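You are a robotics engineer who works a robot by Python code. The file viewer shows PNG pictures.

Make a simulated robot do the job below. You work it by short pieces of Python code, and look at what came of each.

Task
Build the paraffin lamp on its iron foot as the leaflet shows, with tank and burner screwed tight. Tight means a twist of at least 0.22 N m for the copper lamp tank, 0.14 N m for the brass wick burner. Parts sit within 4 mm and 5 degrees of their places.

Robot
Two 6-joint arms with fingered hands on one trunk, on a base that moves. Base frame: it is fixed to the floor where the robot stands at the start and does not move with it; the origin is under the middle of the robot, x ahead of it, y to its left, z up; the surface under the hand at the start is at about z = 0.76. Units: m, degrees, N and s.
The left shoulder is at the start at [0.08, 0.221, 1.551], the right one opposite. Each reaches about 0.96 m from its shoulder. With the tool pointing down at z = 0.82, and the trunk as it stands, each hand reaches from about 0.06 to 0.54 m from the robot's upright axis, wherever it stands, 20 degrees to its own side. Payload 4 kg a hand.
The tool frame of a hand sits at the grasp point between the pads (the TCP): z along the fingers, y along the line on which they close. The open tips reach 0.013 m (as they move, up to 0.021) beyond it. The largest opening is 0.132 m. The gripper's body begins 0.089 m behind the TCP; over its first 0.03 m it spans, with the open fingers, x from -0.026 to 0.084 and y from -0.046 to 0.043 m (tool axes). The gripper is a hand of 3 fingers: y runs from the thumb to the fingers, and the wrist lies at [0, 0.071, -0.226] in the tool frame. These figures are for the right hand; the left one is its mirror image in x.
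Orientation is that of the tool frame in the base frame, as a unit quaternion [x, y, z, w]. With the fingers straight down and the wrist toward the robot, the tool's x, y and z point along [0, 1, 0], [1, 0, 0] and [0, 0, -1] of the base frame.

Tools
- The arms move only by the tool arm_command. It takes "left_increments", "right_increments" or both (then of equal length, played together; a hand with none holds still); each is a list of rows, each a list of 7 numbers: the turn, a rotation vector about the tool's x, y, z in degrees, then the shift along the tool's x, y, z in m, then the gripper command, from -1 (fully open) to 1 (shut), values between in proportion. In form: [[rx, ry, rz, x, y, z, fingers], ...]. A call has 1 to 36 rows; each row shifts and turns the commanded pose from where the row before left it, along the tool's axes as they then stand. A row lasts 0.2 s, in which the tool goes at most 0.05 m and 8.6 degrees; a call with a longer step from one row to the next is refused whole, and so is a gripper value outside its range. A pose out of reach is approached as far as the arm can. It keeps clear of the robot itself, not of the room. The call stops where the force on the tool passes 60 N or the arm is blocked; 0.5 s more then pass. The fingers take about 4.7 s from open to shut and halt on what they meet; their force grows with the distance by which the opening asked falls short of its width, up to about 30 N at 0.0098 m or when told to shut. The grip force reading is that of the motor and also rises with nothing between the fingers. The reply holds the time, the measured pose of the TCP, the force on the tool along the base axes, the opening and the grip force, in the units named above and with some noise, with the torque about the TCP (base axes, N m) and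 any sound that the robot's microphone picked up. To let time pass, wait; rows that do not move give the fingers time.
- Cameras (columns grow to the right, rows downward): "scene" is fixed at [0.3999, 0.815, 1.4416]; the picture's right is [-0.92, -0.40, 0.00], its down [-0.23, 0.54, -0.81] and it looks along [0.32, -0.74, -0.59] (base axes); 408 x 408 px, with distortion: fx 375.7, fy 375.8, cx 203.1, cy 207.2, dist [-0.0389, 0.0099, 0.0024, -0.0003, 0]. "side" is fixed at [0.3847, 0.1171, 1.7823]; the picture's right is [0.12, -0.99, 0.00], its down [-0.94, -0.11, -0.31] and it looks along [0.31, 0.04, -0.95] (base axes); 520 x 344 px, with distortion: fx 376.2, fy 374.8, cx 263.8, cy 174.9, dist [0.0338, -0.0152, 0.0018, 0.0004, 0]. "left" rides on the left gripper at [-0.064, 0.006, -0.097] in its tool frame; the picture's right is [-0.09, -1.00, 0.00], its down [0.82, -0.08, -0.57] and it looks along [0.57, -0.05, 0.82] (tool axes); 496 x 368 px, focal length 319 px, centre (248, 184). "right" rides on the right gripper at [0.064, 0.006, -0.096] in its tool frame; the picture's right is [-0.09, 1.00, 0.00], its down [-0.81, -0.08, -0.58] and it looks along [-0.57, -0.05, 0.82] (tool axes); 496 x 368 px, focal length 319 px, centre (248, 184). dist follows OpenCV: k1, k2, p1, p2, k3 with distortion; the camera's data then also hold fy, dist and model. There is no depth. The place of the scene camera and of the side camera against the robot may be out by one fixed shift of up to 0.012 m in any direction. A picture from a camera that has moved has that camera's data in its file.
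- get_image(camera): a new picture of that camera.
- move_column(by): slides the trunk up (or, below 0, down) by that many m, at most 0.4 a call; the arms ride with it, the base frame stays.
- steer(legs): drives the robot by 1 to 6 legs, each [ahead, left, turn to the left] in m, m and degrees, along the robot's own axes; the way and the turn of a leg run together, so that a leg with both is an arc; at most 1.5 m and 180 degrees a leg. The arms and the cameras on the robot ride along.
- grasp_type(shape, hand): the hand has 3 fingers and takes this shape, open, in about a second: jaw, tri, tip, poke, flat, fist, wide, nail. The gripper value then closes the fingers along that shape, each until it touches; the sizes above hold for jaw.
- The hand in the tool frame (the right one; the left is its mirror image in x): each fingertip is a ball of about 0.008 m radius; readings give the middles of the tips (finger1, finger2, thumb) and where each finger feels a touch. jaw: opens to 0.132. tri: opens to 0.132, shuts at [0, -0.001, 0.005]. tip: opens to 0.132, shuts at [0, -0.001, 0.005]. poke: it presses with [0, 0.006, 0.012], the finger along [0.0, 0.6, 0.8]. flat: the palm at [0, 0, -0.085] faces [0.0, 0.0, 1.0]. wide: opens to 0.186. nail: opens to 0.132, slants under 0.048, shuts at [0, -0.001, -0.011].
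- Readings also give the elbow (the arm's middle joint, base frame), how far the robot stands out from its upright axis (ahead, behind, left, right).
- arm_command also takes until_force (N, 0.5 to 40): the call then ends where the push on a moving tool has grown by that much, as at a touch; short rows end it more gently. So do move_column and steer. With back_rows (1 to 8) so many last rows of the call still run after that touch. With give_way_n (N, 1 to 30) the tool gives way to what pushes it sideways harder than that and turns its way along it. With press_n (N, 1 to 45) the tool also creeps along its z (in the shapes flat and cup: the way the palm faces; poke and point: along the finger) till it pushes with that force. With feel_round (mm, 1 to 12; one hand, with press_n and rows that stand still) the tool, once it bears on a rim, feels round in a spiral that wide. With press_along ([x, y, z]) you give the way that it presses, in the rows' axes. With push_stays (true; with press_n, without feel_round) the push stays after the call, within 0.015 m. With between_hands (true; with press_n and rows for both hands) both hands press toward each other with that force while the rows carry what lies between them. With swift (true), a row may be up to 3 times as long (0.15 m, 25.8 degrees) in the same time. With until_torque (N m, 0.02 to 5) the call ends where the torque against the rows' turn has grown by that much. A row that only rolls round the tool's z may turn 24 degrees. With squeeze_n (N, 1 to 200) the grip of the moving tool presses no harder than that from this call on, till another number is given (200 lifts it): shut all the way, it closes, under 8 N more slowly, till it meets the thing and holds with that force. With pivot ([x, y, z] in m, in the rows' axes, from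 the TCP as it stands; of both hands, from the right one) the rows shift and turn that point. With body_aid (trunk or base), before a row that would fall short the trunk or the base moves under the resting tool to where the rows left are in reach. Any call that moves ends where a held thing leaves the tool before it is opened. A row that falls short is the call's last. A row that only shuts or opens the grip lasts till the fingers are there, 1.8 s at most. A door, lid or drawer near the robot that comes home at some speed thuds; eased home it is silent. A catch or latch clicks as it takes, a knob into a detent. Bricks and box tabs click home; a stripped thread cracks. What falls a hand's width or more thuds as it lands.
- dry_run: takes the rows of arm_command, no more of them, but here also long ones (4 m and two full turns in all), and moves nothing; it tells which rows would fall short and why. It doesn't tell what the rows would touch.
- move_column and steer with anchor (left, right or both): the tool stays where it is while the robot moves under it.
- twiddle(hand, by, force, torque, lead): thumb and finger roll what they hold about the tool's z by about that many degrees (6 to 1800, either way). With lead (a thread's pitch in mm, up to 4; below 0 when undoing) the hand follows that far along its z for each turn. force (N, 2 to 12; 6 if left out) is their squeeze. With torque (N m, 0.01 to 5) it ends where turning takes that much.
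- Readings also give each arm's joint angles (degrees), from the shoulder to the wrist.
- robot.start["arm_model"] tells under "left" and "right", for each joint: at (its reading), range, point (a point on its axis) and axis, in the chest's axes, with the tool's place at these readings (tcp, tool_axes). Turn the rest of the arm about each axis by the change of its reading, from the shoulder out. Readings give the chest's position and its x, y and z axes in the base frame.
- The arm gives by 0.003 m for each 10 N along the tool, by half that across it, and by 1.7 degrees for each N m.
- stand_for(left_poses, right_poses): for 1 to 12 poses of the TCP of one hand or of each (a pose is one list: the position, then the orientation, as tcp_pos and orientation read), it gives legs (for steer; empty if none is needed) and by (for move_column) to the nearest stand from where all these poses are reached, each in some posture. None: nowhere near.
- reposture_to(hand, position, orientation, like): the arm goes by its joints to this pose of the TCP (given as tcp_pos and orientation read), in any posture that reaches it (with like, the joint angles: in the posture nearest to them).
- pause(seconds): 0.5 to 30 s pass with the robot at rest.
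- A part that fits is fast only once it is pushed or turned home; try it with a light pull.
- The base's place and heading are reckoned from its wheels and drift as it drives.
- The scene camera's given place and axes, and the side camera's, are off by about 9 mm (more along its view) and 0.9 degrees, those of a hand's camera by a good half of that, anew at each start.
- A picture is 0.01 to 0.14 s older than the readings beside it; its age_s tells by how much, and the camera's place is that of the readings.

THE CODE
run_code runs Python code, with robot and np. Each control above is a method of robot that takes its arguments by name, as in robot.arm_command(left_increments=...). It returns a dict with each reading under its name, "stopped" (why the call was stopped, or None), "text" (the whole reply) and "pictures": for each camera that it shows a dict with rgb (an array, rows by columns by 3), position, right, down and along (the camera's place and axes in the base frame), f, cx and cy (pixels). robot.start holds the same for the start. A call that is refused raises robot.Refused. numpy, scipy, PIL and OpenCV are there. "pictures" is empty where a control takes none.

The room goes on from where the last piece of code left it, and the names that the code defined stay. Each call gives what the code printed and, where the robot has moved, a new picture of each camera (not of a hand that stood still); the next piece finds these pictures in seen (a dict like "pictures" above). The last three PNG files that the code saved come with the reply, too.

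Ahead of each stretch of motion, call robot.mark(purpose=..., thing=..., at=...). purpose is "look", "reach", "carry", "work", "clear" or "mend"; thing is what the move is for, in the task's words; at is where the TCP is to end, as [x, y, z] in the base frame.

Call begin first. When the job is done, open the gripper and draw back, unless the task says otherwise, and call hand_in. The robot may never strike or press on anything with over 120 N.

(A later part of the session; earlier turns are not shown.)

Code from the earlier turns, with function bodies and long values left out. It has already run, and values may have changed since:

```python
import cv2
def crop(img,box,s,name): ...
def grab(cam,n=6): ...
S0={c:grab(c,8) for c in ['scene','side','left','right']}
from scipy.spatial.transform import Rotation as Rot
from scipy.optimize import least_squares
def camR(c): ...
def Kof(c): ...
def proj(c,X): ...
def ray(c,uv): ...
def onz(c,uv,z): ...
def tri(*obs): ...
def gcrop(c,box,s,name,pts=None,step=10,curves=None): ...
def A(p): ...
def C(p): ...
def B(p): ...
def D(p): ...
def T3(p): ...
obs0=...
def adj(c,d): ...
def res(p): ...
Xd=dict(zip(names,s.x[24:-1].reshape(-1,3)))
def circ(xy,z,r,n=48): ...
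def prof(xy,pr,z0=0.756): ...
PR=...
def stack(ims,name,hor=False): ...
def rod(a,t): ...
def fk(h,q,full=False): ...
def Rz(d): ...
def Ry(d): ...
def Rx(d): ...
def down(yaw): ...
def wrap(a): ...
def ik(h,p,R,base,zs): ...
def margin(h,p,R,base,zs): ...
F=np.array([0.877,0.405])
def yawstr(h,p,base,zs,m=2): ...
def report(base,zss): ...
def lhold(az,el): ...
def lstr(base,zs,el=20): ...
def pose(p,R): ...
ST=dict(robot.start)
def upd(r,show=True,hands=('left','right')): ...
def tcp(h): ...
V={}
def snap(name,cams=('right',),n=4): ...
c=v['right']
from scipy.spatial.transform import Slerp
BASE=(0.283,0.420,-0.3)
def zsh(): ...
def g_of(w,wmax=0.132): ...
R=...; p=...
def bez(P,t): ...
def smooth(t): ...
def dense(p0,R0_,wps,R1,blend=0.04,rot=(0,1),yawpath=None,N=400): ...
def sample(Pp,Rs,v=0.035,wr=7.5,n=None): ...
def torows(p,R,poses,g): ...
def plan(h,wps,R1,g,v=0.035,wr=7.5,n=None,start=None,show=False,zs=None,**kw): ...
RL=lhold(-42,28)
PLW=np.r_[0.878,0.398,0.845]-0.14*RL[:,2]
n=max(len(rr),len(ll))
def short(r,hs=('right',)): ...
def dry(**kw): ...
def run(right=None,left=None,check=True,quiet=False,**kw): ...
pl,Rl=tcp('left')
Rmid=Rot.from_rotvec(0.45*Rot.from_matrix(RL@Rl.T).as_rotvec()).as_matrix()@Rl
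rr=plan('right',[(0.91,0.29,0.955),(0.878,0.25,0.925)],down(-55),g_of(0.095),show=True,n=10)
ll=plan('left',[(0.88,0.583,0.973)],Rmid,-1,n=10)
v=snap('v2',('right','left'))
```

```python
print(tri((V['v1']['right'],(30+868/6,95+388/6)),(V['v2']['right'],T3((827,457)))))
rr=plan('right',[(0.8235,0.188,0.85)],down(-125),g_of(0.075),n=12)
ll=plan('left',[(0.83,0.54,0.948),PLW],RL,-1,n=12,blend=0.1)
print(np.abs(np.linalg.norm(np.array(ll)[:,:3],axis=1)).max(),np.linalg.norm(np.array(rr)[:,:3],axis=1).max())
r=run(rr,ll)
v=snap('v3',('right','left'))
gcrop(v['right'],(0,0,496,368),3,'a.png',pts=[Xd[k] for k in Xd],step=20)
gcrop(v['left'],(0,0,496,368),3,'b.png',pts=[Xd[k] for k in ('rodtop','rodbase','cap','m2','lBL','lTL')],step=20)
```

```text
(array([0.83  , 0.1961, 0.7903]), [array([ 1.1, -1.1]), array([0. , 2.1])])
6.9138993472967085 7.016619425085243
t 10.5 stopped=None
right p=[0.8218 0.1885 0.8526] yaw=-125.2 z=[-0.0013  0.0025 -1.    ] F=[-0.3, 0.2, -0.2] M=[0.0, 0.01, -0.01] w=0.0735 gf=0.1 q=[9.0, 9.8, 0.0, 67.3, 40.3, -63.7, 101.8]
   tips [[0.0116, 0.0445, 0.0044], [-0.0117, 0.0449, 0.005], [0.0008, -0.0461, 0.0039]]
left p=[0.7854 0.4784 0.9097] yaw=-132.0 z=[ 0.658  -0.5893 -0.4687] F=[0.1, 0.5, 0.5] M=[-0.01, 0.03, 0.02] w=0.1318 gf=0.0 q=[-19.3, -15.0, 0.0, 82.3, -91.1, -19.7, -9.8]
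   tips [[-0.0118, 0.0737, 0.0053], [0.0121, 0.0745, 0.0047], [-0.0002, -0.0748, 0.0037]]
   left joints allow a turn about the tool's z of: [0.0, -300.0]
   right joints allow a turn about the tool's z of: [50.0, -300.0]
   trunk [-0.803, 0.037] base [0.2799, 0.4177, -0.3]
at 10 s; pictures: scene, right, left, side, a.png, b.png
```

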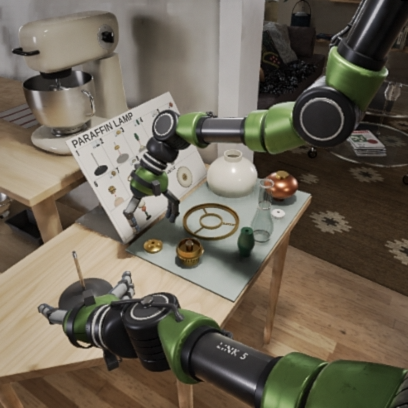

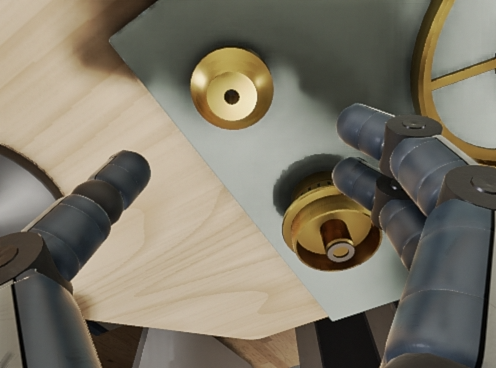

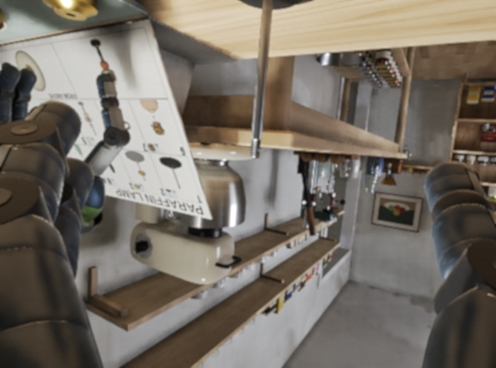

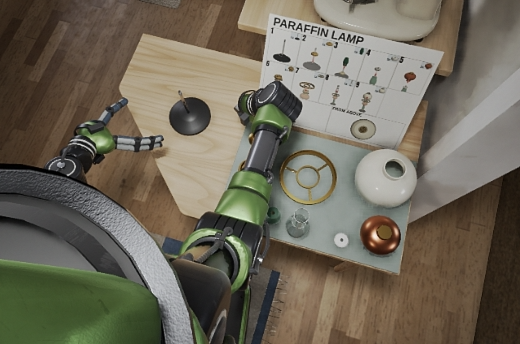

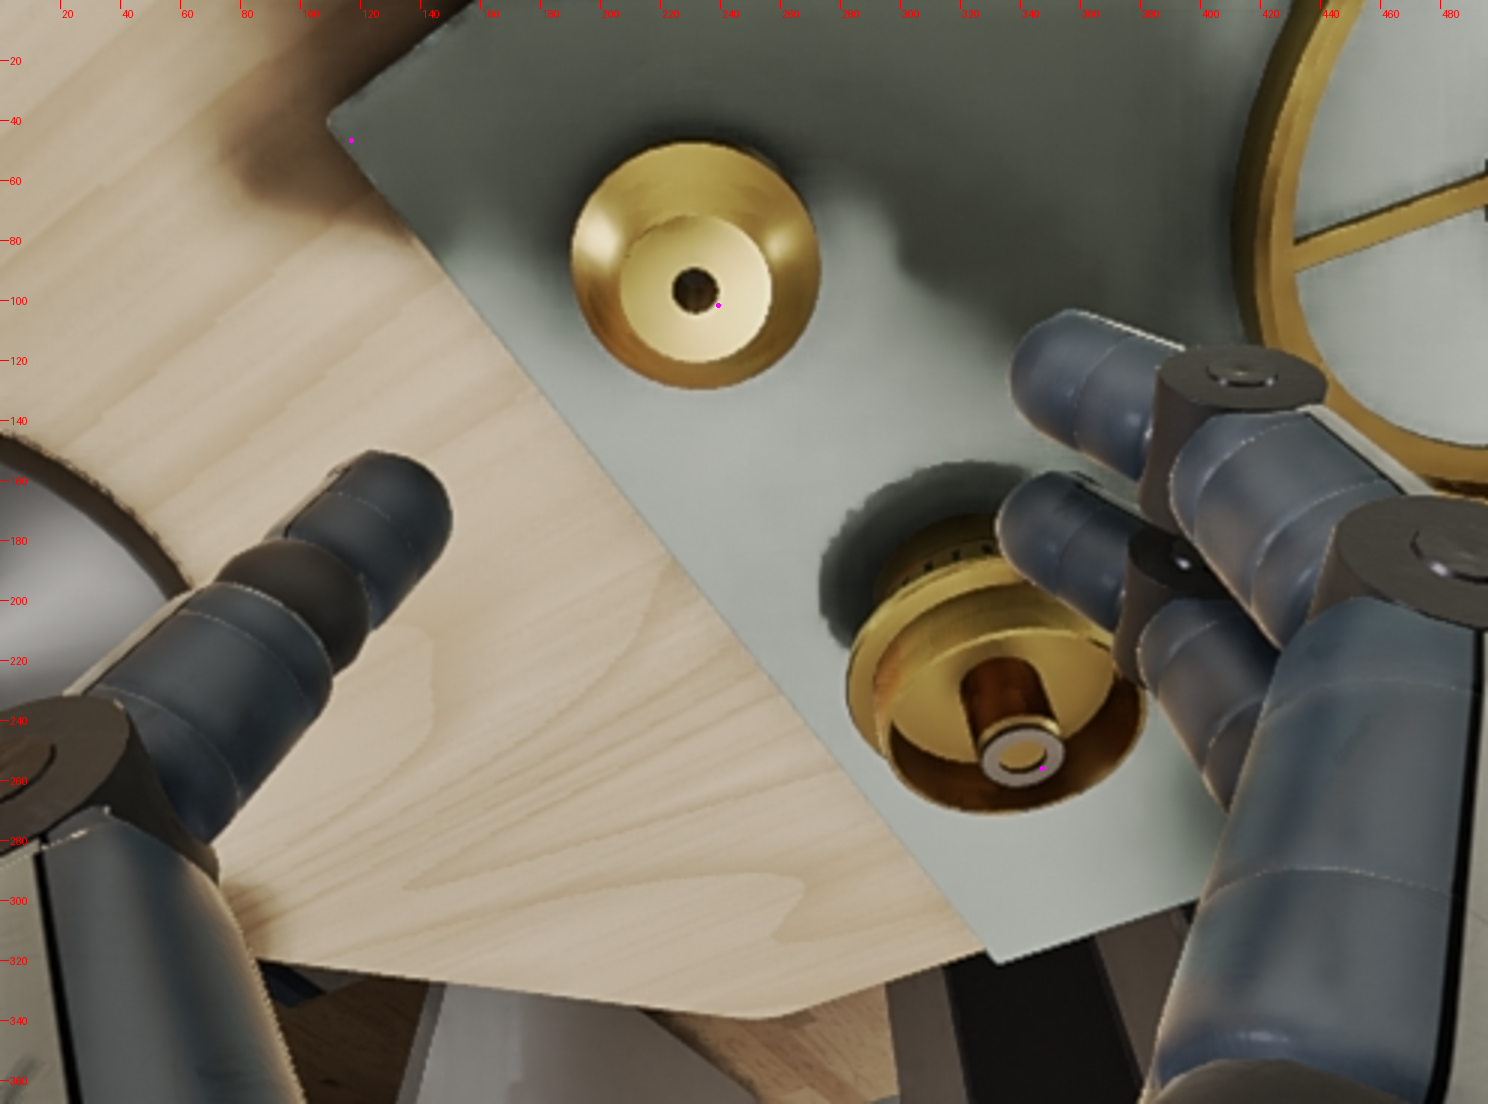

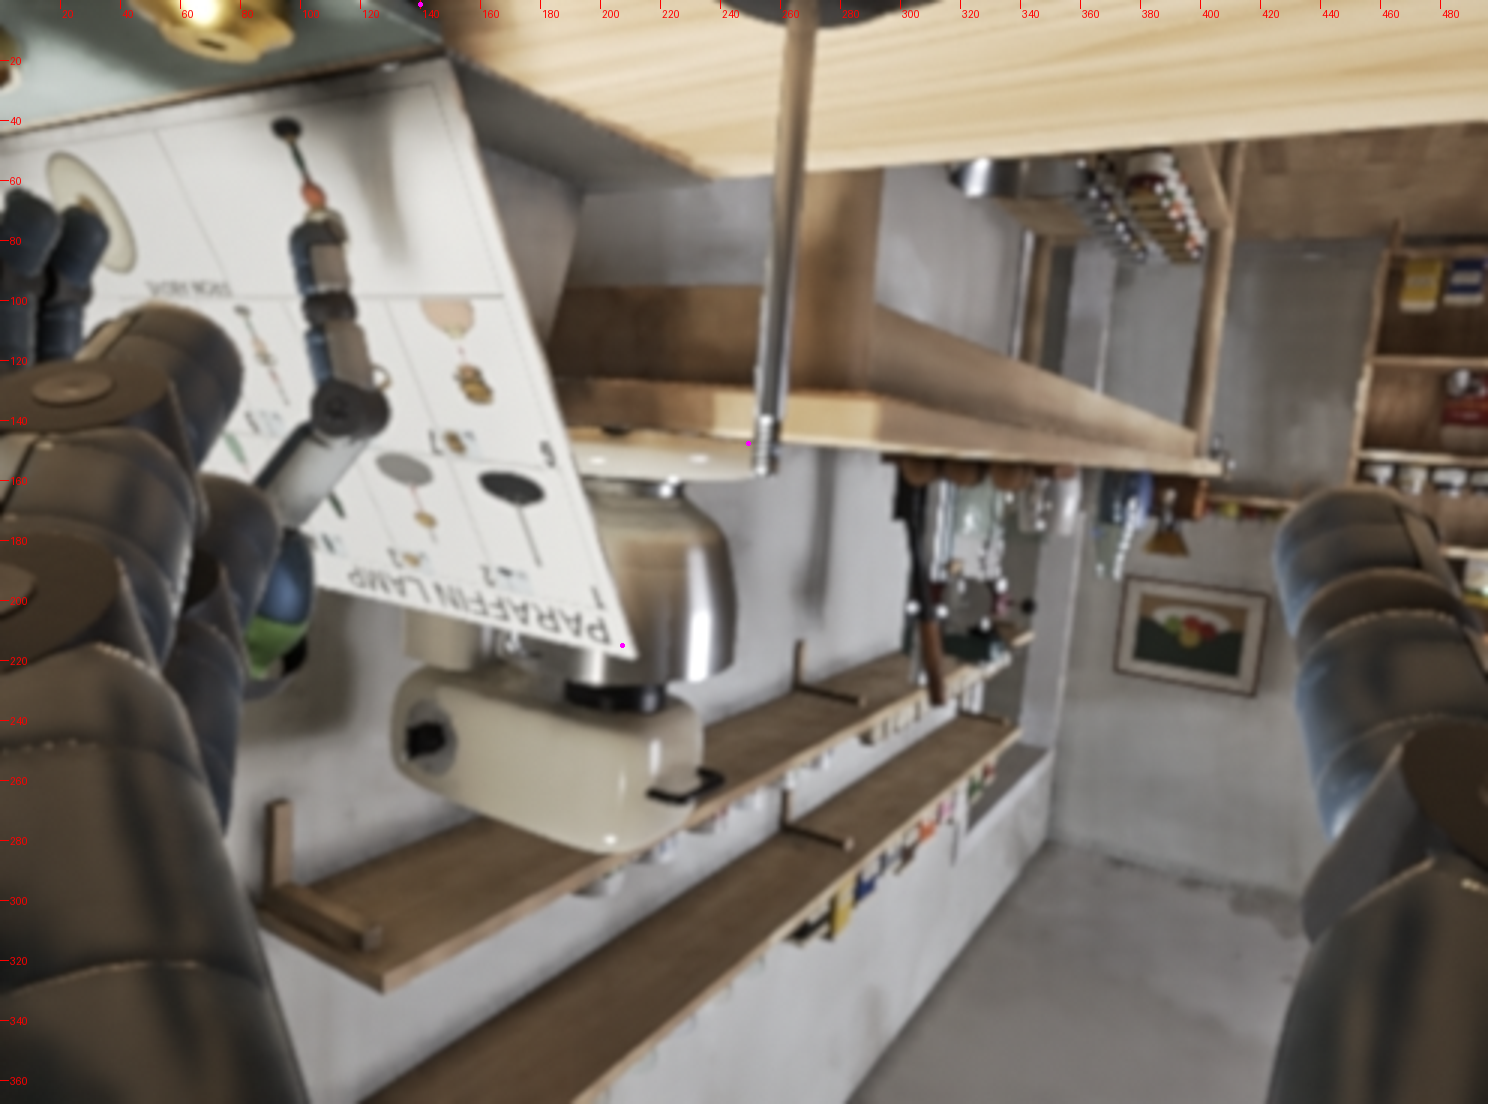

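```python
V['v0']=dict(S0)
OB={}
def ob(n,view,cam,uv,s=None): OB.setdefault(n,{})[(view,cam)]=(np.array(uv,float),s or (0.4 if cam in('scene','side') else 0.6))
for n,dd in obs0.items():
    for c,uv in dd.items(): ob(n,'v0',c,uv)
def E(p): return (30+p[0]/6,95+p[1]/6)
ob('cap','v0','side',C((250,135))); ob('tank','v0','side',C((1017,703))); ob('shade','v0','side',C((1080,319))); ob('m3','v0','side',C((-5,640)),0.8); ob('m3','v0','scene',A((623,968)))
ob('cap','v1','right',E((868,388))); ob('m2','v1','right',E((1174,155))); ob('ring','v1','right',E((636,934)),1.0); ob('lBL','v1','right',E((1250,240)),1.5); ob('lf','v1','right',E((1268,297)),1)
ob('cap','v2','right',T3((827,457))); ob('m2','v2','right',T3((841,181))); ob('m3','v2','right',T3((317,812))); ob('burner','v2','right',T3((641,768)),1); ob('ring','v2','right',T3((1021,797)),1)
ob('green','v2','right',T3((671,1066))); ob('white','v2','right',T3((969,1069))); ob('lf','v2','right',T3((970,194))); ob('lf2','v2','right',T3((1240,110)))
ob('cap','v3','right',T3((695.5,290))); ob('m2','v3','right',T3((325,120))); ob('m3','v3','right',T3((998,965))); ob('burner','v3','right',T3((1022,757)))
ob('cap','v3','left',T3((213,45)),1); ob('rodtop','v3','left',T3((765,473)),0.8); ob('lTL','v3','left',T3((637,659))); ob('lf','v3','left',T3((435,84)),1); ob('lf2','v3','left',T3((503,296)),1); ob('lBL','v3','left',T3((447,59)),1.5)
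def campose(view,cam,par):
    c=V[view][cam]
    if cam in('scene','side'): return adj(c,par[cam])
    R=camR(c); e=par[cam]; n=par.get((view,cam),np.zeros(6))
    c=adj(c,np.r_[R.T@e[:3]+n[:3],R.T@e[3:]+n[3:]])
    if view=='v0':
        o=par['odo']; Rr=Rz(np.degrees(o[2])); c=adj(c,np.r_[Rr@c['position']-c['position']+[o[0],o[1],0],0,0,o[2]])
    return c
PAR={};EXTRA=[]
def BA(verbose=True):
    global PAR,Xd,COV
    names=[n for n in OB if len(OB[n])>=2]
    views=sorted({k for n in names for k in OB[n] if k[1] in('left','right')})
    keys=['scene','side','left','right']+views
    x0=np.concatenate([PAR.get(k,np.zeros(6)) for k in keys]+[PAR.get('odo',np.zeros(3))]+[Xd[n] if n in Xd else tri(*[(V[a][b],o[0]) for (a,b),o in OB[n].items()])[0] for n in names])
    def unpack(x):
        par={k:x[6*i:6*i+6] for i,k in enumerate(keys)}; j=6*len(keys); par['odo']=x[j:j+3]
        return par,dict(zip(names,x[j+3:].reshape(-1,3)))
    byv={}
    for n in names:
        for k,o in OB[n].items(): byv.setdefault(k,[]).append((n,o[0],o[1]))
    def res(x,rep=False):
        par,X=unpack(x); r=[]
        for k,L in byv.items():
            c=campose(*k,par); e=proj(c,[X[l[0]] for l in L])-np.array([l[1] for l in L]); r.append((e/np.array([l[2] for l in L])[:,None]).ravel())
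            if rep:
                bad=[(l[0],np.round(ee,1).tolist()) for l,ee in zip(L,e) if np.abs(ee).max()>2*l[2]]
                if bad: print(k,bad)
        for k in keys:
            sp,sa=(0.009,0.7) if k in('scene','side') else (0.003,0.4) if k in('left','right') else (0.0005,0.12)
            r+=[par[k][:3]/sp,par[k][3:]/np.radians(sa)]
        r.append(par['odo']/[0.008,0.008,0.01])
        r.append(np.array([X['m1'][2]-X['m2'][2],X['m3'][2]-X['m2'][2]])/0.0005)
        r.append(np.array([X['t1'][2]-X['m2'][2]+0.003,X['t2'][2]-X['m2'][2]+0.003])/0.002)
        r.append((X['rodtop']-X['rodbase'])[:2]/0.0005)
        for f in EXTRA: r.append(np.atleast_1d(f(par,X)))
        return np.concatenate(r)
    s=least_squares(res,x0,loss='soft_l1',f_scale=2,x_scale=0.003)
    PAR,X=unpack(s.x); Xd.update(X)
    sd_=np.sqrt(np.diag(np.linalg.inv(s.jac.T@s.jac))); sp,sx=unpack(sd_)
    if verbose:
        print('cost',s.cost,'n',len(s.fun)-len(s.x)); res(s.x,True)
        for k in('scene','side','left','right'): print(k,PAR[k][:3]*1000,np.degrees(PAR[k][3:]),'+-',np.round(sp[k][:3]*1000,1))
        print('odo',PAR['odo'])
        for n in names: print(n,X[n],np.round(sx[n]*1000,1))
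BA()
def cam(view,c): return campose(view,c,PAR)
```

```text
cost 27.101143245035942 n 84
scene [ 17.707   -6.5775 -18.0682] [ 0.0493 -0.4624 -0.1013] +- [4.1 3.  4.3]
side [ 9.7843 -2.8202 -6.8702] [ 0.3439  0.1075 -0.4323] +- [4.8 4.5 4.1]
left [-2.3624 -0.1161 -2.9223] [ 0.411  -0.7628 -0.1163] +- [1.5 1.8 1.6]
right [ 2.6112  1.7701 -7.628 ] [0.0277 0.2161 0.2127] +- [1.1 1.4 1.8]
odo [ 0.0016  0.0014 -0.0043]
green [0.6017 0.1201 0.8414] [1.5 1.3 2.1]
white [ 0.563  -0.0674  0.7804] [1.9 1.7 2.2]
chim [0.5805 0.0544 0.9452] [1.8 1.8 2.6]
ring [0.7303 0.0335 0.7701] [1.4 1.4 2.3]
burner [0.7223 0.1944 0.8202] [1.1 0.9 2.1]
cap [0.8288 0.1895 0.7826] [0.7 0.7 1.9]
tank [ 0.5819 -0.1555  0.8531] [2.1 1.9 2.6]
shade [ 0.7407 -0.1697  0.8813] [2.2 2.1 3. ]
m1 [ 0.4957 -0.2183  0.765 ] [2.6 2.3 2. ]
m2 [0.8929 0.2245 0.765 ] [0.7 0.7 2. ]
rodtop [0.8834 0.3981 0.9078] [1.1 1.  1.7]
rodbase [0.8836 0.3983 0.7911] [1.1 1.  2. ]
lTL [1.055  0.1793 1.0246] [1.5 1.7 2.4]
lTR [ 0.9862 -0.236   1.0253] [2.9 2.7 3.2]
lBL [0.9071 0.2045 0.7629] [1.1 1.  2.2]
t1 [1.1627 0.5998 0.7619] [3.4 2.9 2.6]
t2 [0.9547 0.6313 0.7624] [2.5 2.7 2.6]
m3 [0.5768 0.2759 0.7652] [1.5 1.2 2. ]
lf [0.9077 0.1952 0.7712] [0.8 1.1 2.2]
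lf2 [0.9505 0.1877 0.8454] [0.9 1.3 2.4]
at 10 s; pictures: none, as the robot has not moved
```

```python
def vt(view,h):
    s=V[view]['st']; return np.array(s[h+'_tcp_pos']),Rot.from_quat(s[h+'_orientation']).as_matrix()
def ballcurve(c,X,r,n=40):
    o=np.asarray(c['position']); d=X-o; L=np.linalg.norm(d); d/=L; a=np.cross(d,[0.3,0.2,1]); a/=np.linalg.norm(a); b=np.cross(d,a)
    rr=r*np.sqrt(1-(r/L)**2); t=np.linspace(0,2*np.pi,n)[:,None]; return X-d*r*r/L+rr*(a*np.cos(t)+b*np.sin(t))
def tipsw(view,h):
    p,R=vt(view,h); w=V[view]['st'][h+'_width']/2; s=1 if h=='right' else -1
    return [p+R@np.array(t) for t in([s*.012,w+.0079,.0047],[-s*.012,w+.0079,.0047],[0,-w-.0091,.0041])]
ims=[]
for vw in('v1','v2','v3'):
    c=cam(vw,'right'); ims.append(gcrop(c,(20,85,480,200),3,'a.png',curves=[ballcurve(c,X,0.008) for X in tipsw(vw,'right')],step=20))
c=cam('v3','left'); ims.append(gcrop(c,(20,85,490,220),3,'a.png',curves=[ballcurve(c,X,0.008) for X in tipsw('v3','left')],step=20))
stack(ims,'a.png')
ims=[]
PR['cap']=[(0,0.015),(0.009,0.024),(0.018,0.0138),(0.018,0.0042)]
for vw,cc,box,s in(('v1','right',(150,130,205,180),10),('v2','right',(240,115,310,180),8),('v3','right',(180,35,285,135),5)):
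    ims.append(gcrop(cam(vw,cc),box,s,'b.png',curves=prof(Xd['cap'],PR['cap'],Xd['cap'][2]-0.018),step=0))
stack(ims,'b.png',True)
```

```text
at 10 s; pictures: a.png, b.png
```

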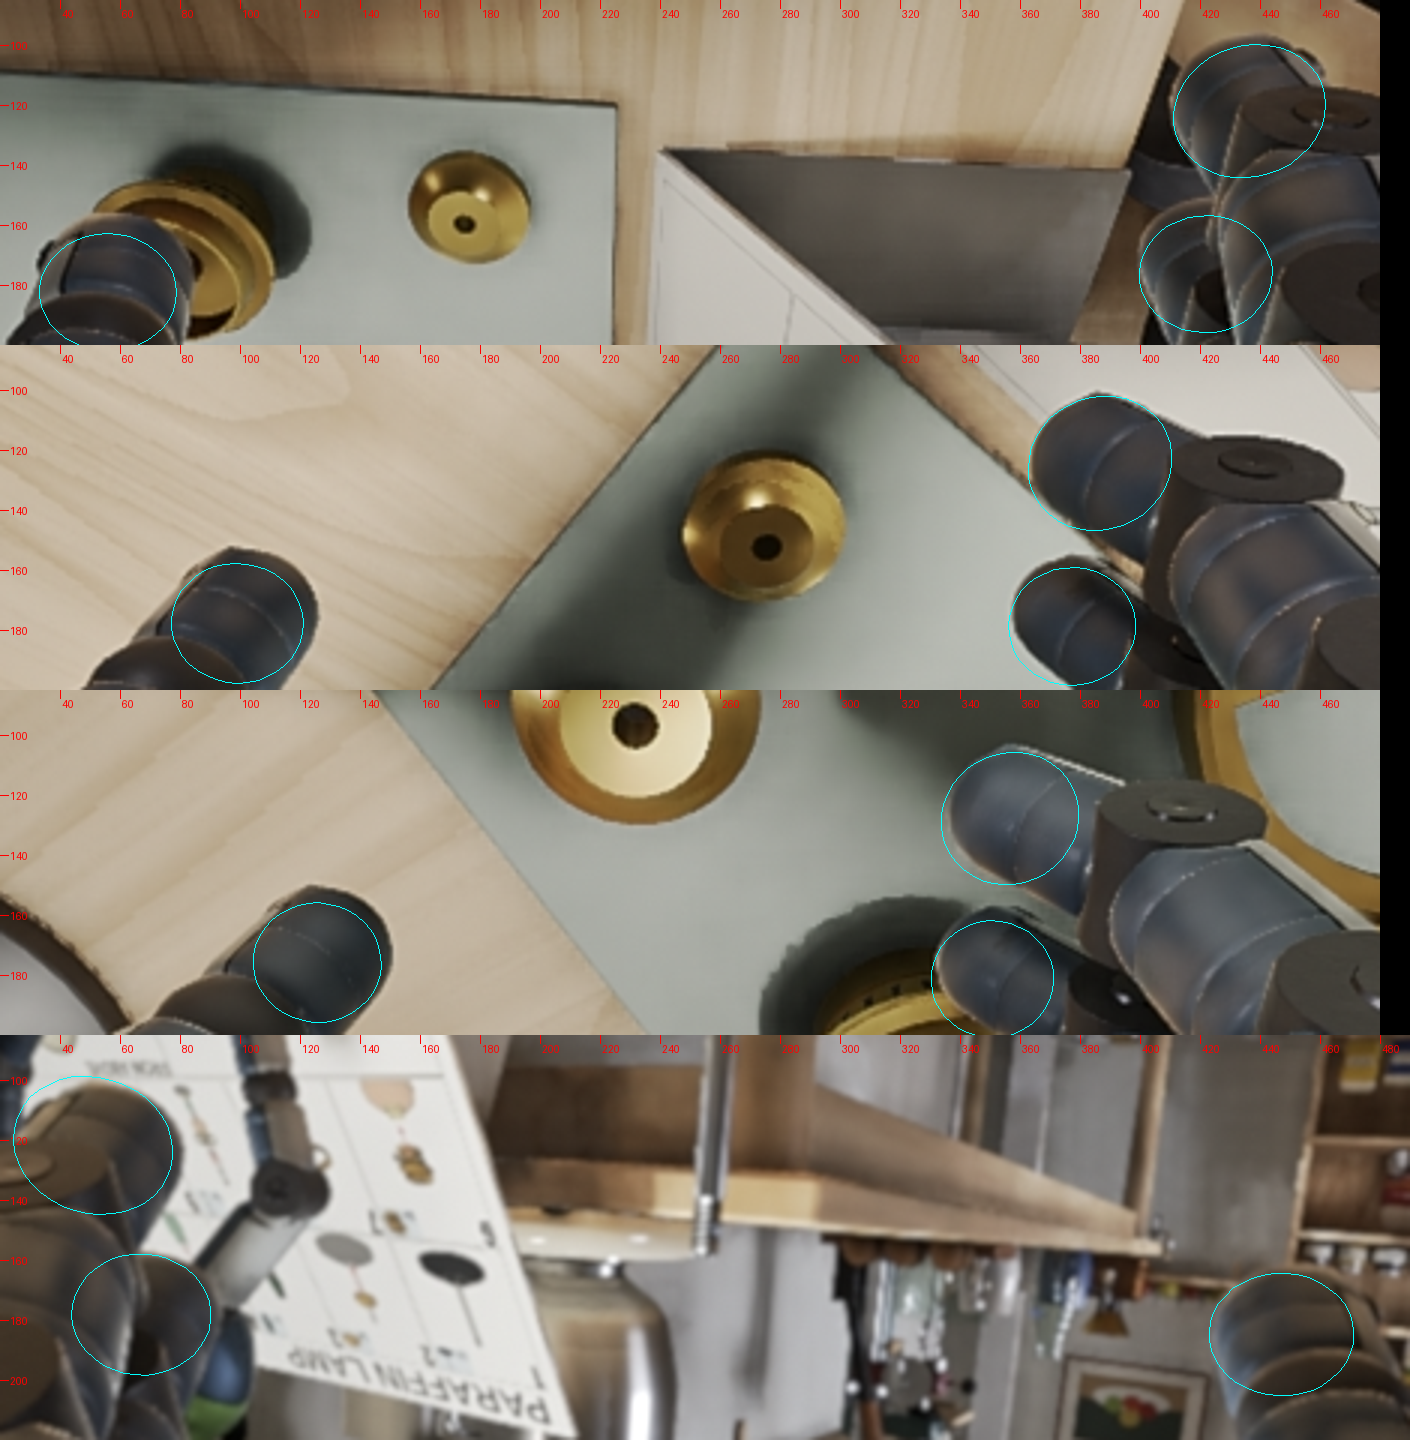

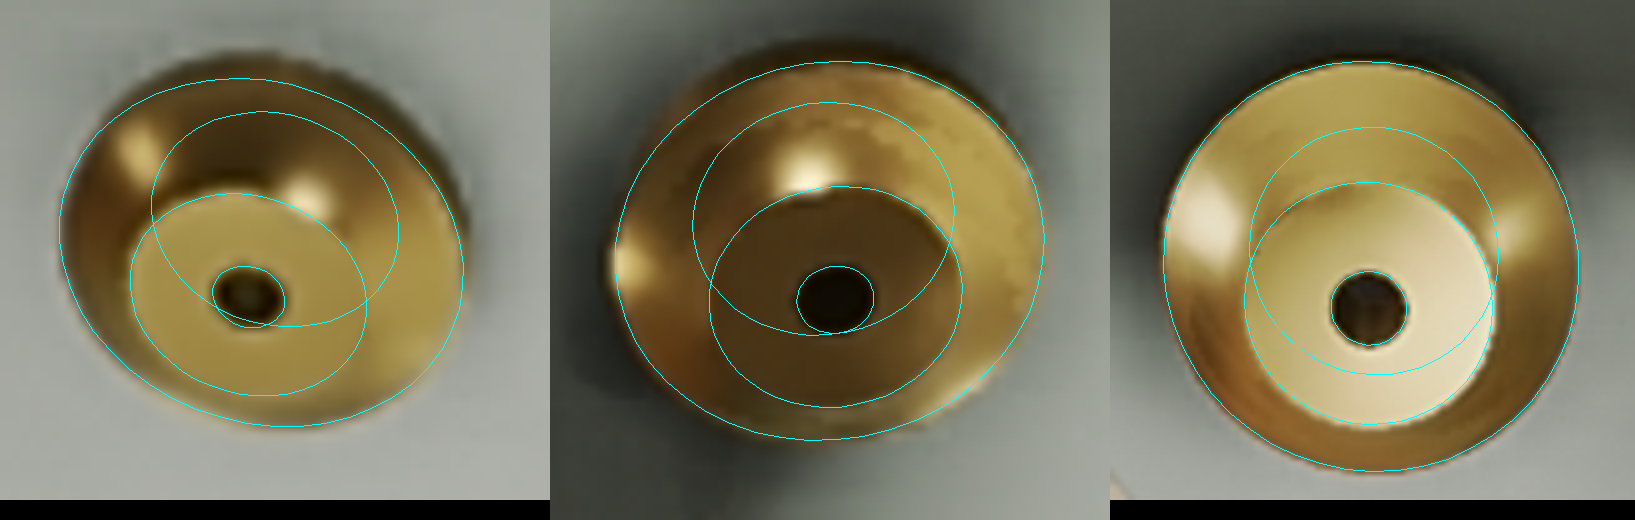

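```python
c_=Xd['cap'].copy()
robot.mark(purpose='reach',thing='brass stem bead',at=[c_[0],c_[1],0.779])
rr=plan('right',[(c_[0],c_[1],0.82),(c_[0],c_[1],0.786)],down(-125),g_of(0.061),v=0.025)
r=run(rr)
v=snap('v4',('right',))
gcrop(cam('v4','right'),(100,60,400,260),4,'a.png',curves=prof(Xd['cap'],PR['cap'],Xd['cap'][2]-0.018),step=20)
```

```text
t 12.1 stopped=None
right p=[0.8281 0.1892 0.7855] yaw=-125.0 z=[ 0.0001 -0.0063 -1.    ] F=[-0.2, -0.7, -0.3] M=[-0.01, 0.01, 0.01] w=0.0602 gf=0.1 q=[8.4, 17.4, 0.0, 44.3, 46.5, -51.8, 89.6]
   tips [[0.0115, 0.0378, 0.0048], [-0.0109, 0.0381, 0.0049], [-0.0007, -0.0392, 0.0041]]
   right joints allow a turn about the tool's z of: [50.0, -30.0]
   trunk [-0.803, 0.037] base [0.2799, 0.4177, -0.3]
at 12 s; pictures: scene, right, side, a.png
```

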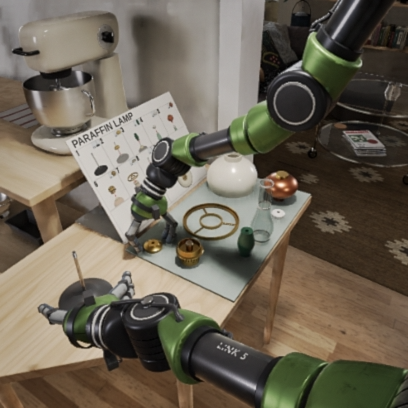

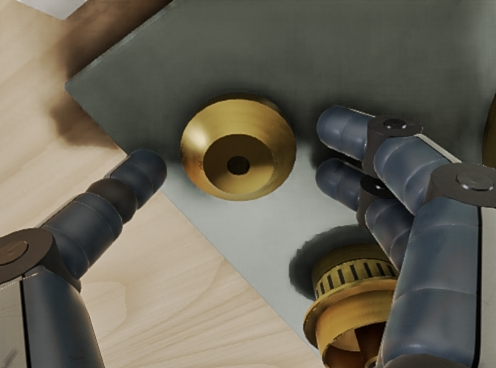

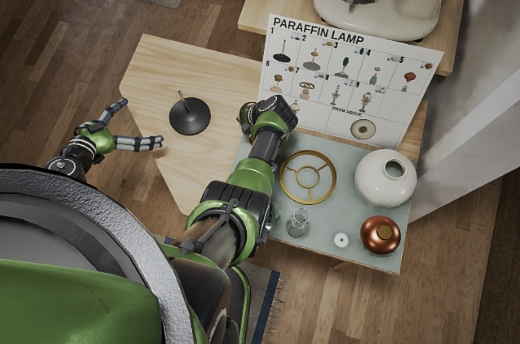

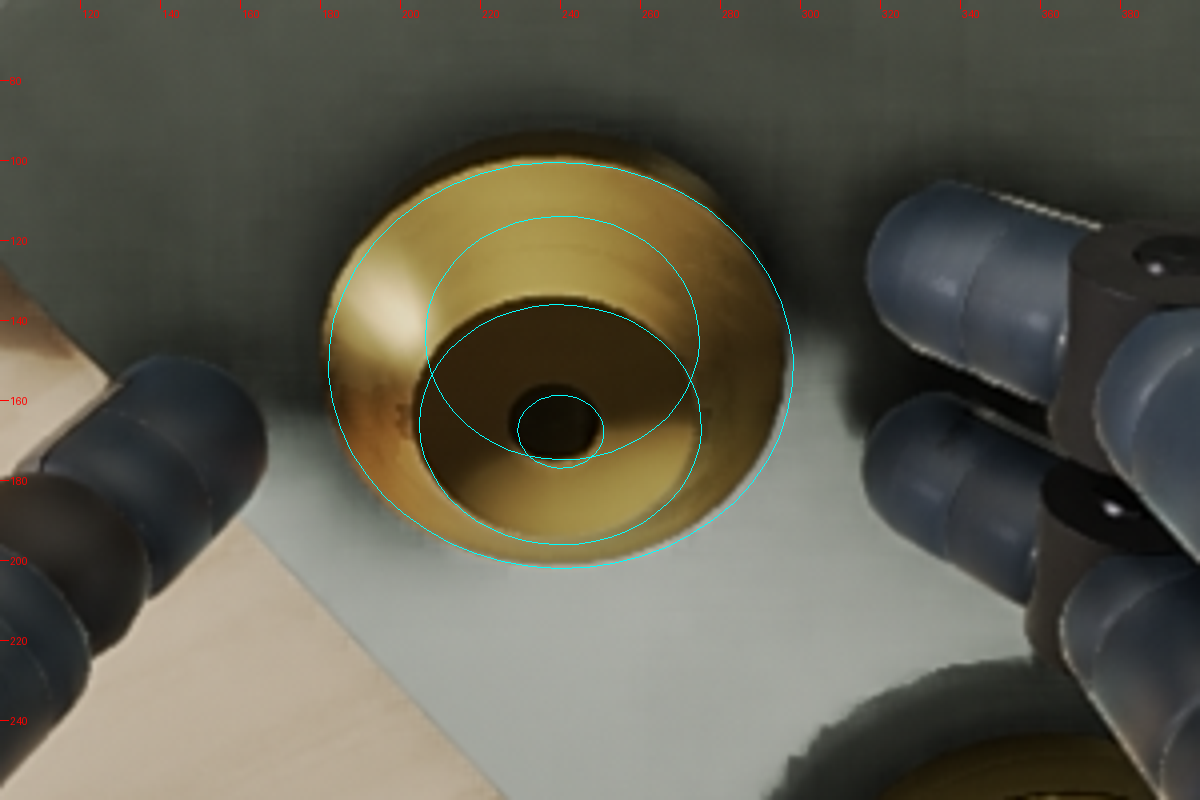

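```python
def rel(h,d,g,n=1,rv=(0,0,0)):
    p,R=tcp(h); s=R.T@np.asarray(d,float)/n; w=R.T@np.asarray(rv,float)/n
    return [[float(x) for x in np.r_[w,s,g]] for i in range(n)]
def still(g,n=1): return [[0,0,0,0,0,0,float(g)] for i in range(n)]
g=g_of(0.061)
rows=rel('right',(0.001,0.0004,-0.004),g,2)+rel('right',(0,0,-0.009),g,9)+rel('right',(0,0,0.001),g)
r=run(rows,until_force=2,back_rows=1)
print(r['text'])
```

```text
t 13.7 stopped=None
right p=[0.8308 0.1904 0.7814] yaw=-125.0 z=[ 0.0007 -0.0044 -1.    ] F=[-0.2, 0.0, 1.3] M=[0.04, -0.03, -0.02] w=0.0605 gf=0.0 q=[8.5, 18.6, 0.0, 41.9, 47.5, -51.1, 88.3]
   tips [[0.0115, 0.0378, 0.0048], [-0.0109, 0.0381, 0.0049], [0.0, -0.0389, 0.005]]
   right_touch: [None, None, [-0.0022, -0.0426, 0.014]]
   right joints allow a turn about the tool's z of: [50.0, -30.0]
   a touch in row 4; it went on from row 12: 
   trunk [-0.803, 0.037] base [0.2799, 0.4177, -0.3]
clock: 13.7
left_tcp_pos: [0.7852, 0.4786, 0.9098]
left_orientation: [0.8, -0.308, 0.482, 0.183]
left_ft_force: [-0.4, 0.1, -0.3]
left_moment: [0.0, -0.01, 0.02]
left_width: 0.1318
left_grip_force: 0.0
left_shape: jaw
left_fingertips: [[-0.0118, 0.0737, 0.0053], [0.0121, 0.0745, 0.0047], [-0.0002, -0.0748, 0.0037]]
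left_joint angles: [-19.3, -15.0, 0.0, 82.3, -91.1, -19.7, -9.9]
left_elbow: [0.3057, 0.6619, 1.1787]
right_tcp_pos: [0.8308, 0.1904, 0.7814]
right_orientation: [0.954, -0.301, 0.001, 0.002]
right_ft_force: [-0.2, 0.0, 1.3]
right_moment: [0.04, -0.03, -0.02]
right_width: 0.0605
right_grip_force: 0.0
right_shape: jaw
right_fingertips: [[0.0115, 0.0378, 0.0048], [-0.0109, 0.0381, 0.0049], [0.0, -0.0389, 0.005]]
right_touch: [-, -, [-0.0022, -0.0426, 0.014]]
right_joint angles: [8.5, 18.6, 0.0, 41.9, 47.5, -51.1, 88.3]
right_elbow: [0.5116, 0.1724, 1.2076]
right joints allow a turn about the tool's z of: [50.0, -30.0]
a touch in row 4; it went on from row 12
trunk travel left (down, up): [-0.803, 0.037]
robot x, y, heading: [0.2799, 0.4177, -0.3]
stands out: [0.626, 0.29, 0.312, 0.352]
chest position: [0.2831, 0.4215, 1.5541]
chest axes: [[1.0, -0.0059, -0.0014], [0.0059, 1.0, 0.0002], [0.0014, -0.0002, 1.0]]
at 14 s; pictures: scene, side
```

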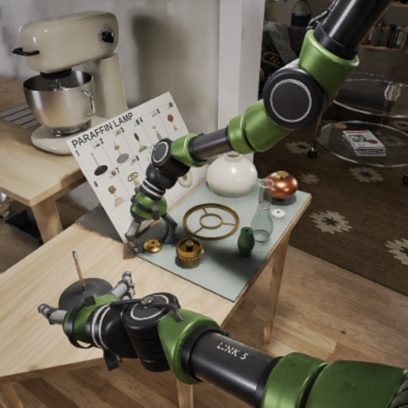

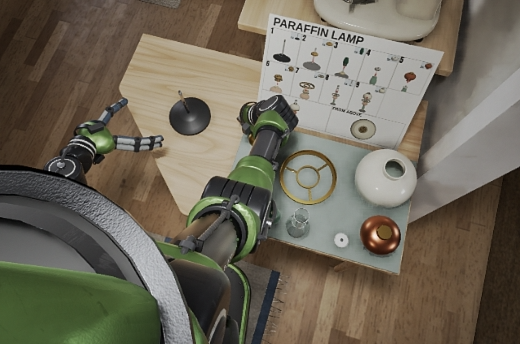

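```python
v=snap('v5',('right',))
rows=rel('right',(-0.0005,-0.0002,0.0005),1)+still(1,1)
r=run(rows,squeeze_n=10)
v=snap('v6',('right',))
i1=gcrop(cam('v5','right'),(140,80,360,220),5,'a.png',curves=prof(Xd['cap'],PR['cap'],Xd['cap'][2]-0.018),step=10)
i2=gcrop(cam('v6','right'),(140,80,360,220),5,'a.png',step=10)
stack([i1,i2],'a.png')
```

```text
t 15.4 stopped=None
right p=[0.8304 0.1899 0.7848] yaw=-125.0 z=[ 0.0001 -0.0063 -1.    ] F=[1.0, 1.0, 1.9] M=[0.0, -0.02, 0.02] w=0.0386 gf=4.7 q=[8.5, 18.2, 0.0, 42.7, 47.0, -51.3, 88.8]
   tips [[0.0117, 0.0273, 0.0056], [-0.0115, 0.0277, 0.0053], [-0.0002, -0.0287, 0.0039]]
   right_touch: [[0.0105, 0.0211, 0.0083], [-0.0086, 0.0231, 0.0084], [0.001, -0.0222, 0.0085]]
   right joints allow a turn about the tool's z of: [50.0, -30.0]
   trunk [-0.803, 0.037] base [0.2799, 0.4177, -0.3]
at 15 s; pictures: scene, right, side, a.png
```

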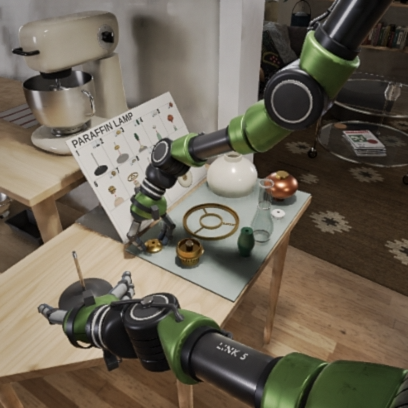

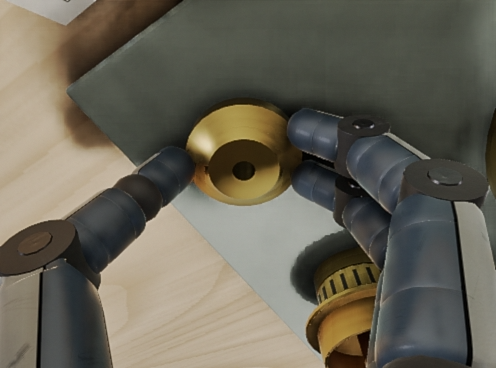

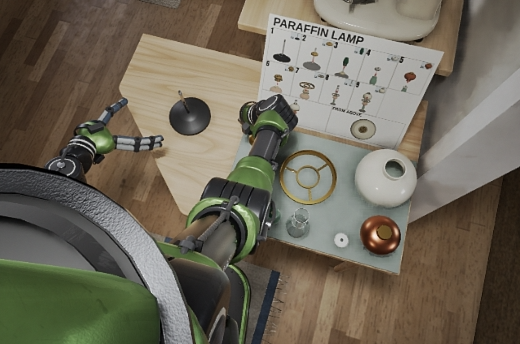

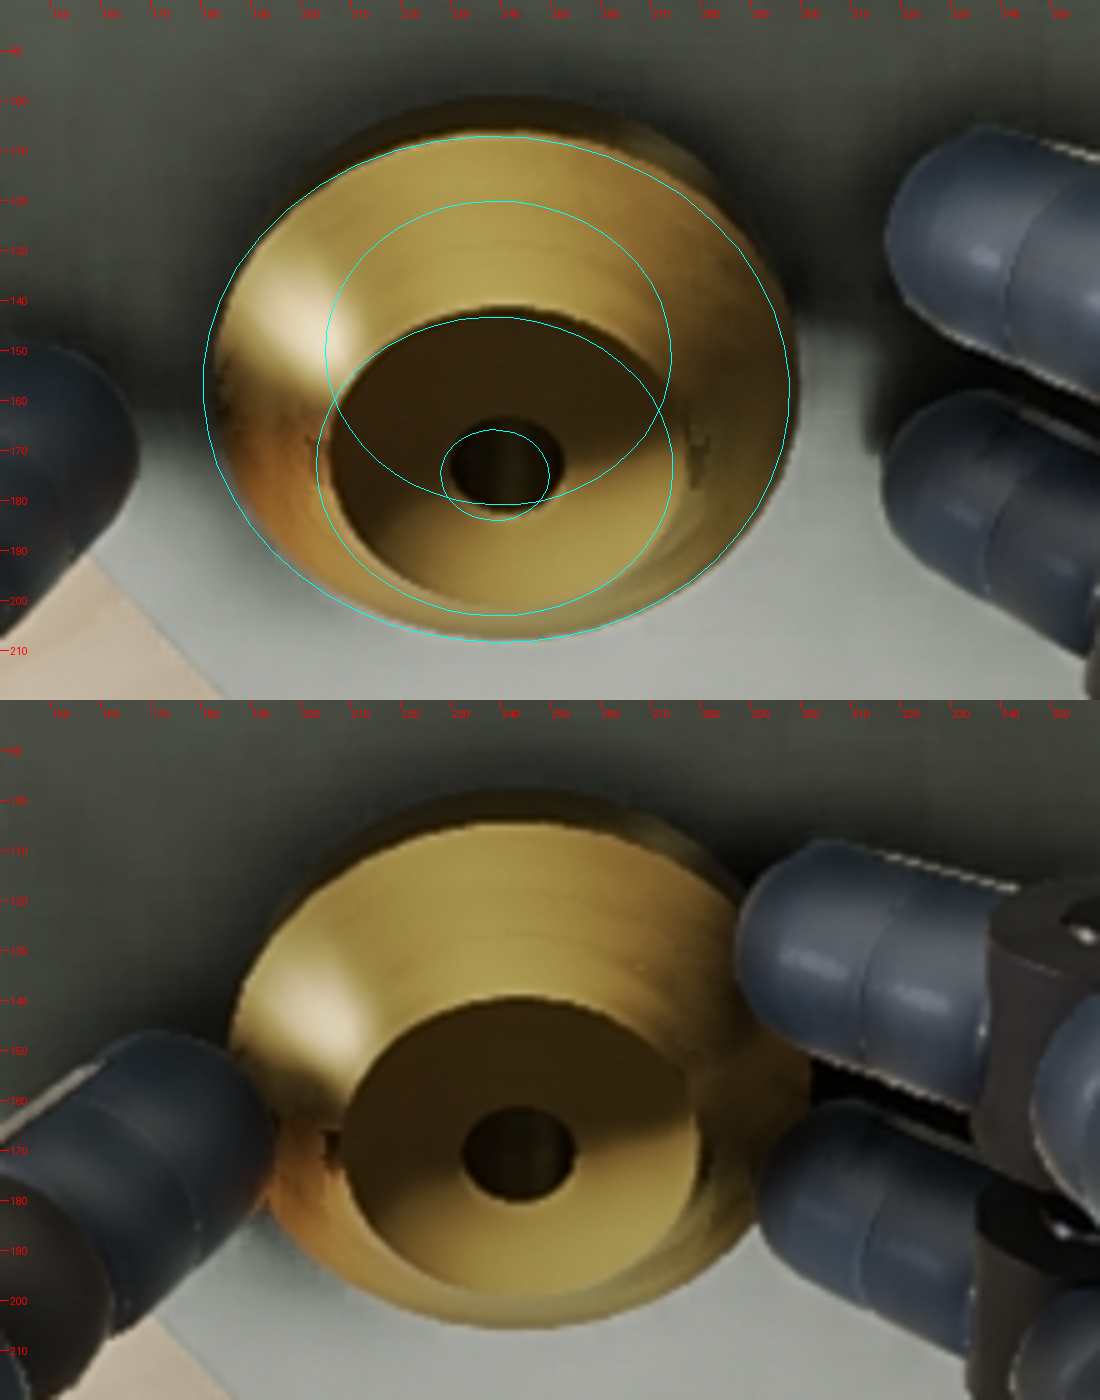

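```python
robot.mark(purpose='mend',thing='brass stem bead',at=[0.830,0.190,0.781])
g=g_of(0.050)
r=run(still(g)+rel('right',(0,0,-0.001),g)+still(g,3),press_n=3,check=False)
r=run(still(1,2),press_n=3,squeeze_n=8,check=False)
v=snap('v7',('right',))
i2=gcrop(cam('v7','right'),(140,80,360,220),5,'a.png',step=10)
```

```text
t 17.4 stopped=None
right p=[0.8298 0.1893 0.7819] yaw=-125.2 z=[-0.0018 -0.0057 -1.    ] F=[-2.1, 0.3, 4.0] M=[0.08, 0.04, 0.02] w=0.0495 gf=0.0 q=[8.5, 18.7, 0.0, 41.7, 47.2, -51.1, 88.5]
   tips [[0.0123, 0.0321, 0.0059], [-0.0127, 0.0331, 0.005], [-0.0002, -0.033, 0.004]]
   left_mean force: [-0.06, 0.25, 0.21]
   right_mean force: [-1.14, 0.13, 4.87]
   right_touch: [None, [-0.0121, 0.0333, 0.0153], [-0.0011, -0.0364, 0.0146]]
   right joints allow a turn about the tool's z of: [50.0, -30.0]
   trunk [-0.803, 0.037] base [0.2799, 0.4177, -0.3]
t 18.7 stopped=None
right p=[0.8298 0.1889 0.7817] yaw=-125.2 z=[-0.0005 -0.0082 -1.    ] F=[-0.1, 0.4, 2.7] M=[-0.05, -0.02, -0.01] w=0.0404 gf=8.2 q=[8.5, 18.5, 0.0, 42.0, 47.2, -51.1, 88.5]
   tips [[0.0127, 0.0275, 0.0051], [-0.0125, 0.0277, 0.0041], [-0.0009, -0.0277, 0.0029]]
   left_mean force: [0.12, 0.09, -0.41]
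   right_mean force: [-0.24, 0.39, 2.58]
   right_touch: [[0.0105, 0.0219, 0.0081], [-0.0086, 0.024, 0.0069], [0.0017, -0.0216, 0.0063]]
   right joints allow a turn about the tool's z of: [50.0, -30.0]
   trunk [-0.803, 0.037] base [0.2799, 0.4177, -0.3]
at 19 s; pictures: scene, side, a.png
```

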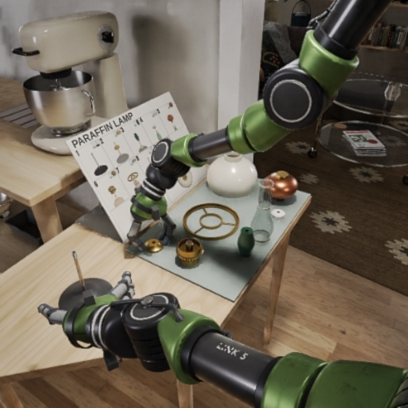

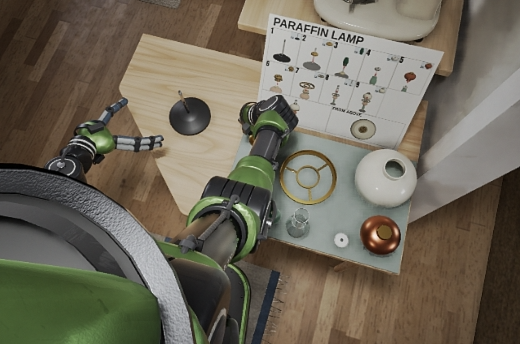

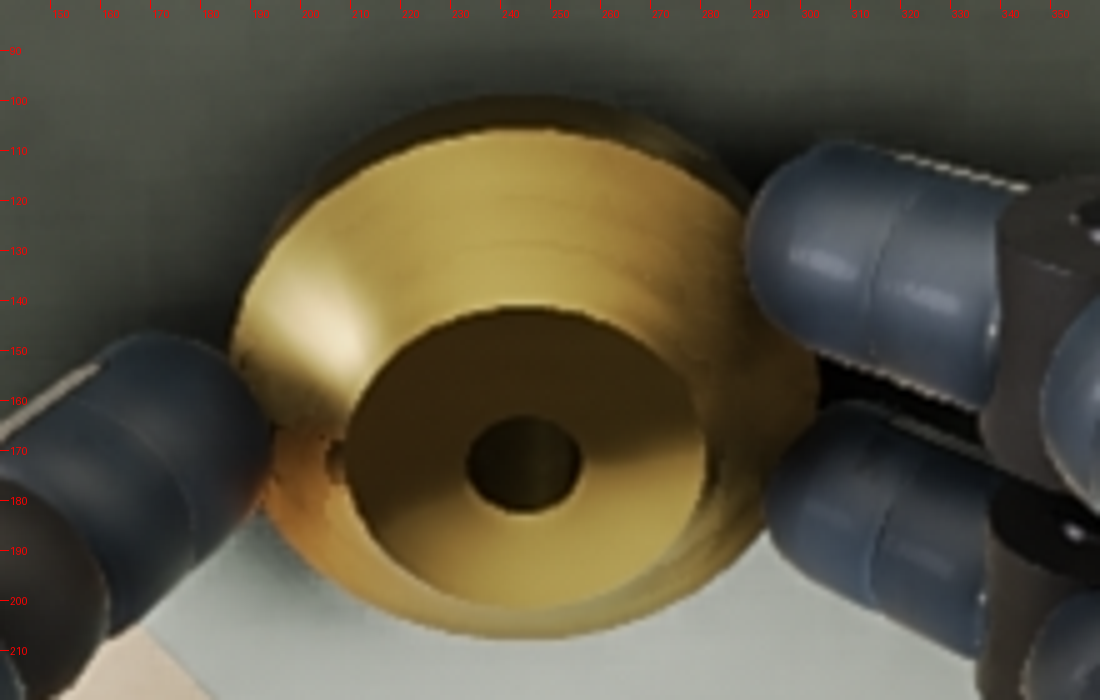

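```python
def darkblob(c,uv,rad,thr=None):
    g=cv2.cvtColor(c['rgb'],cv2.COLOR_RGB2GRAY).astype(float); yy,xx=np.mgrid[:g.shape[0],:g.shape[1]]; u,v=uv
    for it in range(4):
        m=np.hypot(xx+.5-u,yy+.5-v)<rad; t=thr or (np.percentile(g[m],10)+np.percentile(g[m],70))/2
        w=m*(g<t); u,v=((xx+.5)*w).sum()/w.sum(),((yy+.5)*w).sum()/w.sum()
    return np.array([u,v]),w.sum()
print(darkblob(V['v7']['right'],(245,173),16))
rod_=Xd['rodtop'].copy()
robot.mark(purpose='carry',thing='brass stem bead',at=[rod_[0],rod_[1],0.828])
r=run(rel('right',(0,0,0.005),1)+rel('right',(0,0,0.016),1,2))
v=snap('v8',('right',)); h_,n_=darkblob(v['right'],(245,173),16); print(h_,n_)
gcrop(cam('v8','right'),(140,80,360,220),5,'a.png',step=10)
if r['stopped'] is None and ST['right_width']>0.0392 and abs(h_[1]-173)<3:
    rr=plan('right',[(0.835,0.21,0.93),(rod_[0]-0.008,rod_[1]-0.04,0.955),(rod_[0],rod_[1],0.950)],down(-125),1,v=0.03,blend=0.08)
    r=run(rr)
    v=snap('v9',('right','left'))
    gcrop(cam('v9','right'),(120,0,380,240),5,'a.png',step=10,pts=[Xd['rodtop'],Xd['rodbase']])
    gcrop(cam('v9','left'),(180,110,330,250),8,'b.png',step=10,pts=[Xd['rodtop'],tcp('right')[0]])
```

```text
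(array([243.8145, 172.2173]), np.int64(283))
t 19.8 stopped=stopped in row 3 (right hand): the held thing left the tool; the commanded pose is now the measured one
right p=[0.8297 0.1888 0.8032] yaw=-125.2 z=[ 0.0001 -0.0063 -1.    ] F=[0.1, -0.2, -0.2] M=[0.0, 0.0, -0.02] w=0.0249 gf=0.0 q=[8.4, 15.1, 0.0, 51.3, 44.1, -55.1, 93.8]
   tips [[0.0119, 0.0206, 0.0052], [-0.012, 0.0206, 0.0051], [-0.0002, -0.0201, 0.0041]]
   right joints allow a turn about the tool's z of: [50.0, -50.0]
   stopped in row 3 (right hand): the held thing left the tool; the commanded pose is now the measured one
   trunk [-0.803, 0.037] base [0.2799, 0.4177, -0.3]
[245.91   172.2586] 261
at 20 s; pictures: scene, right, side, a.png
```

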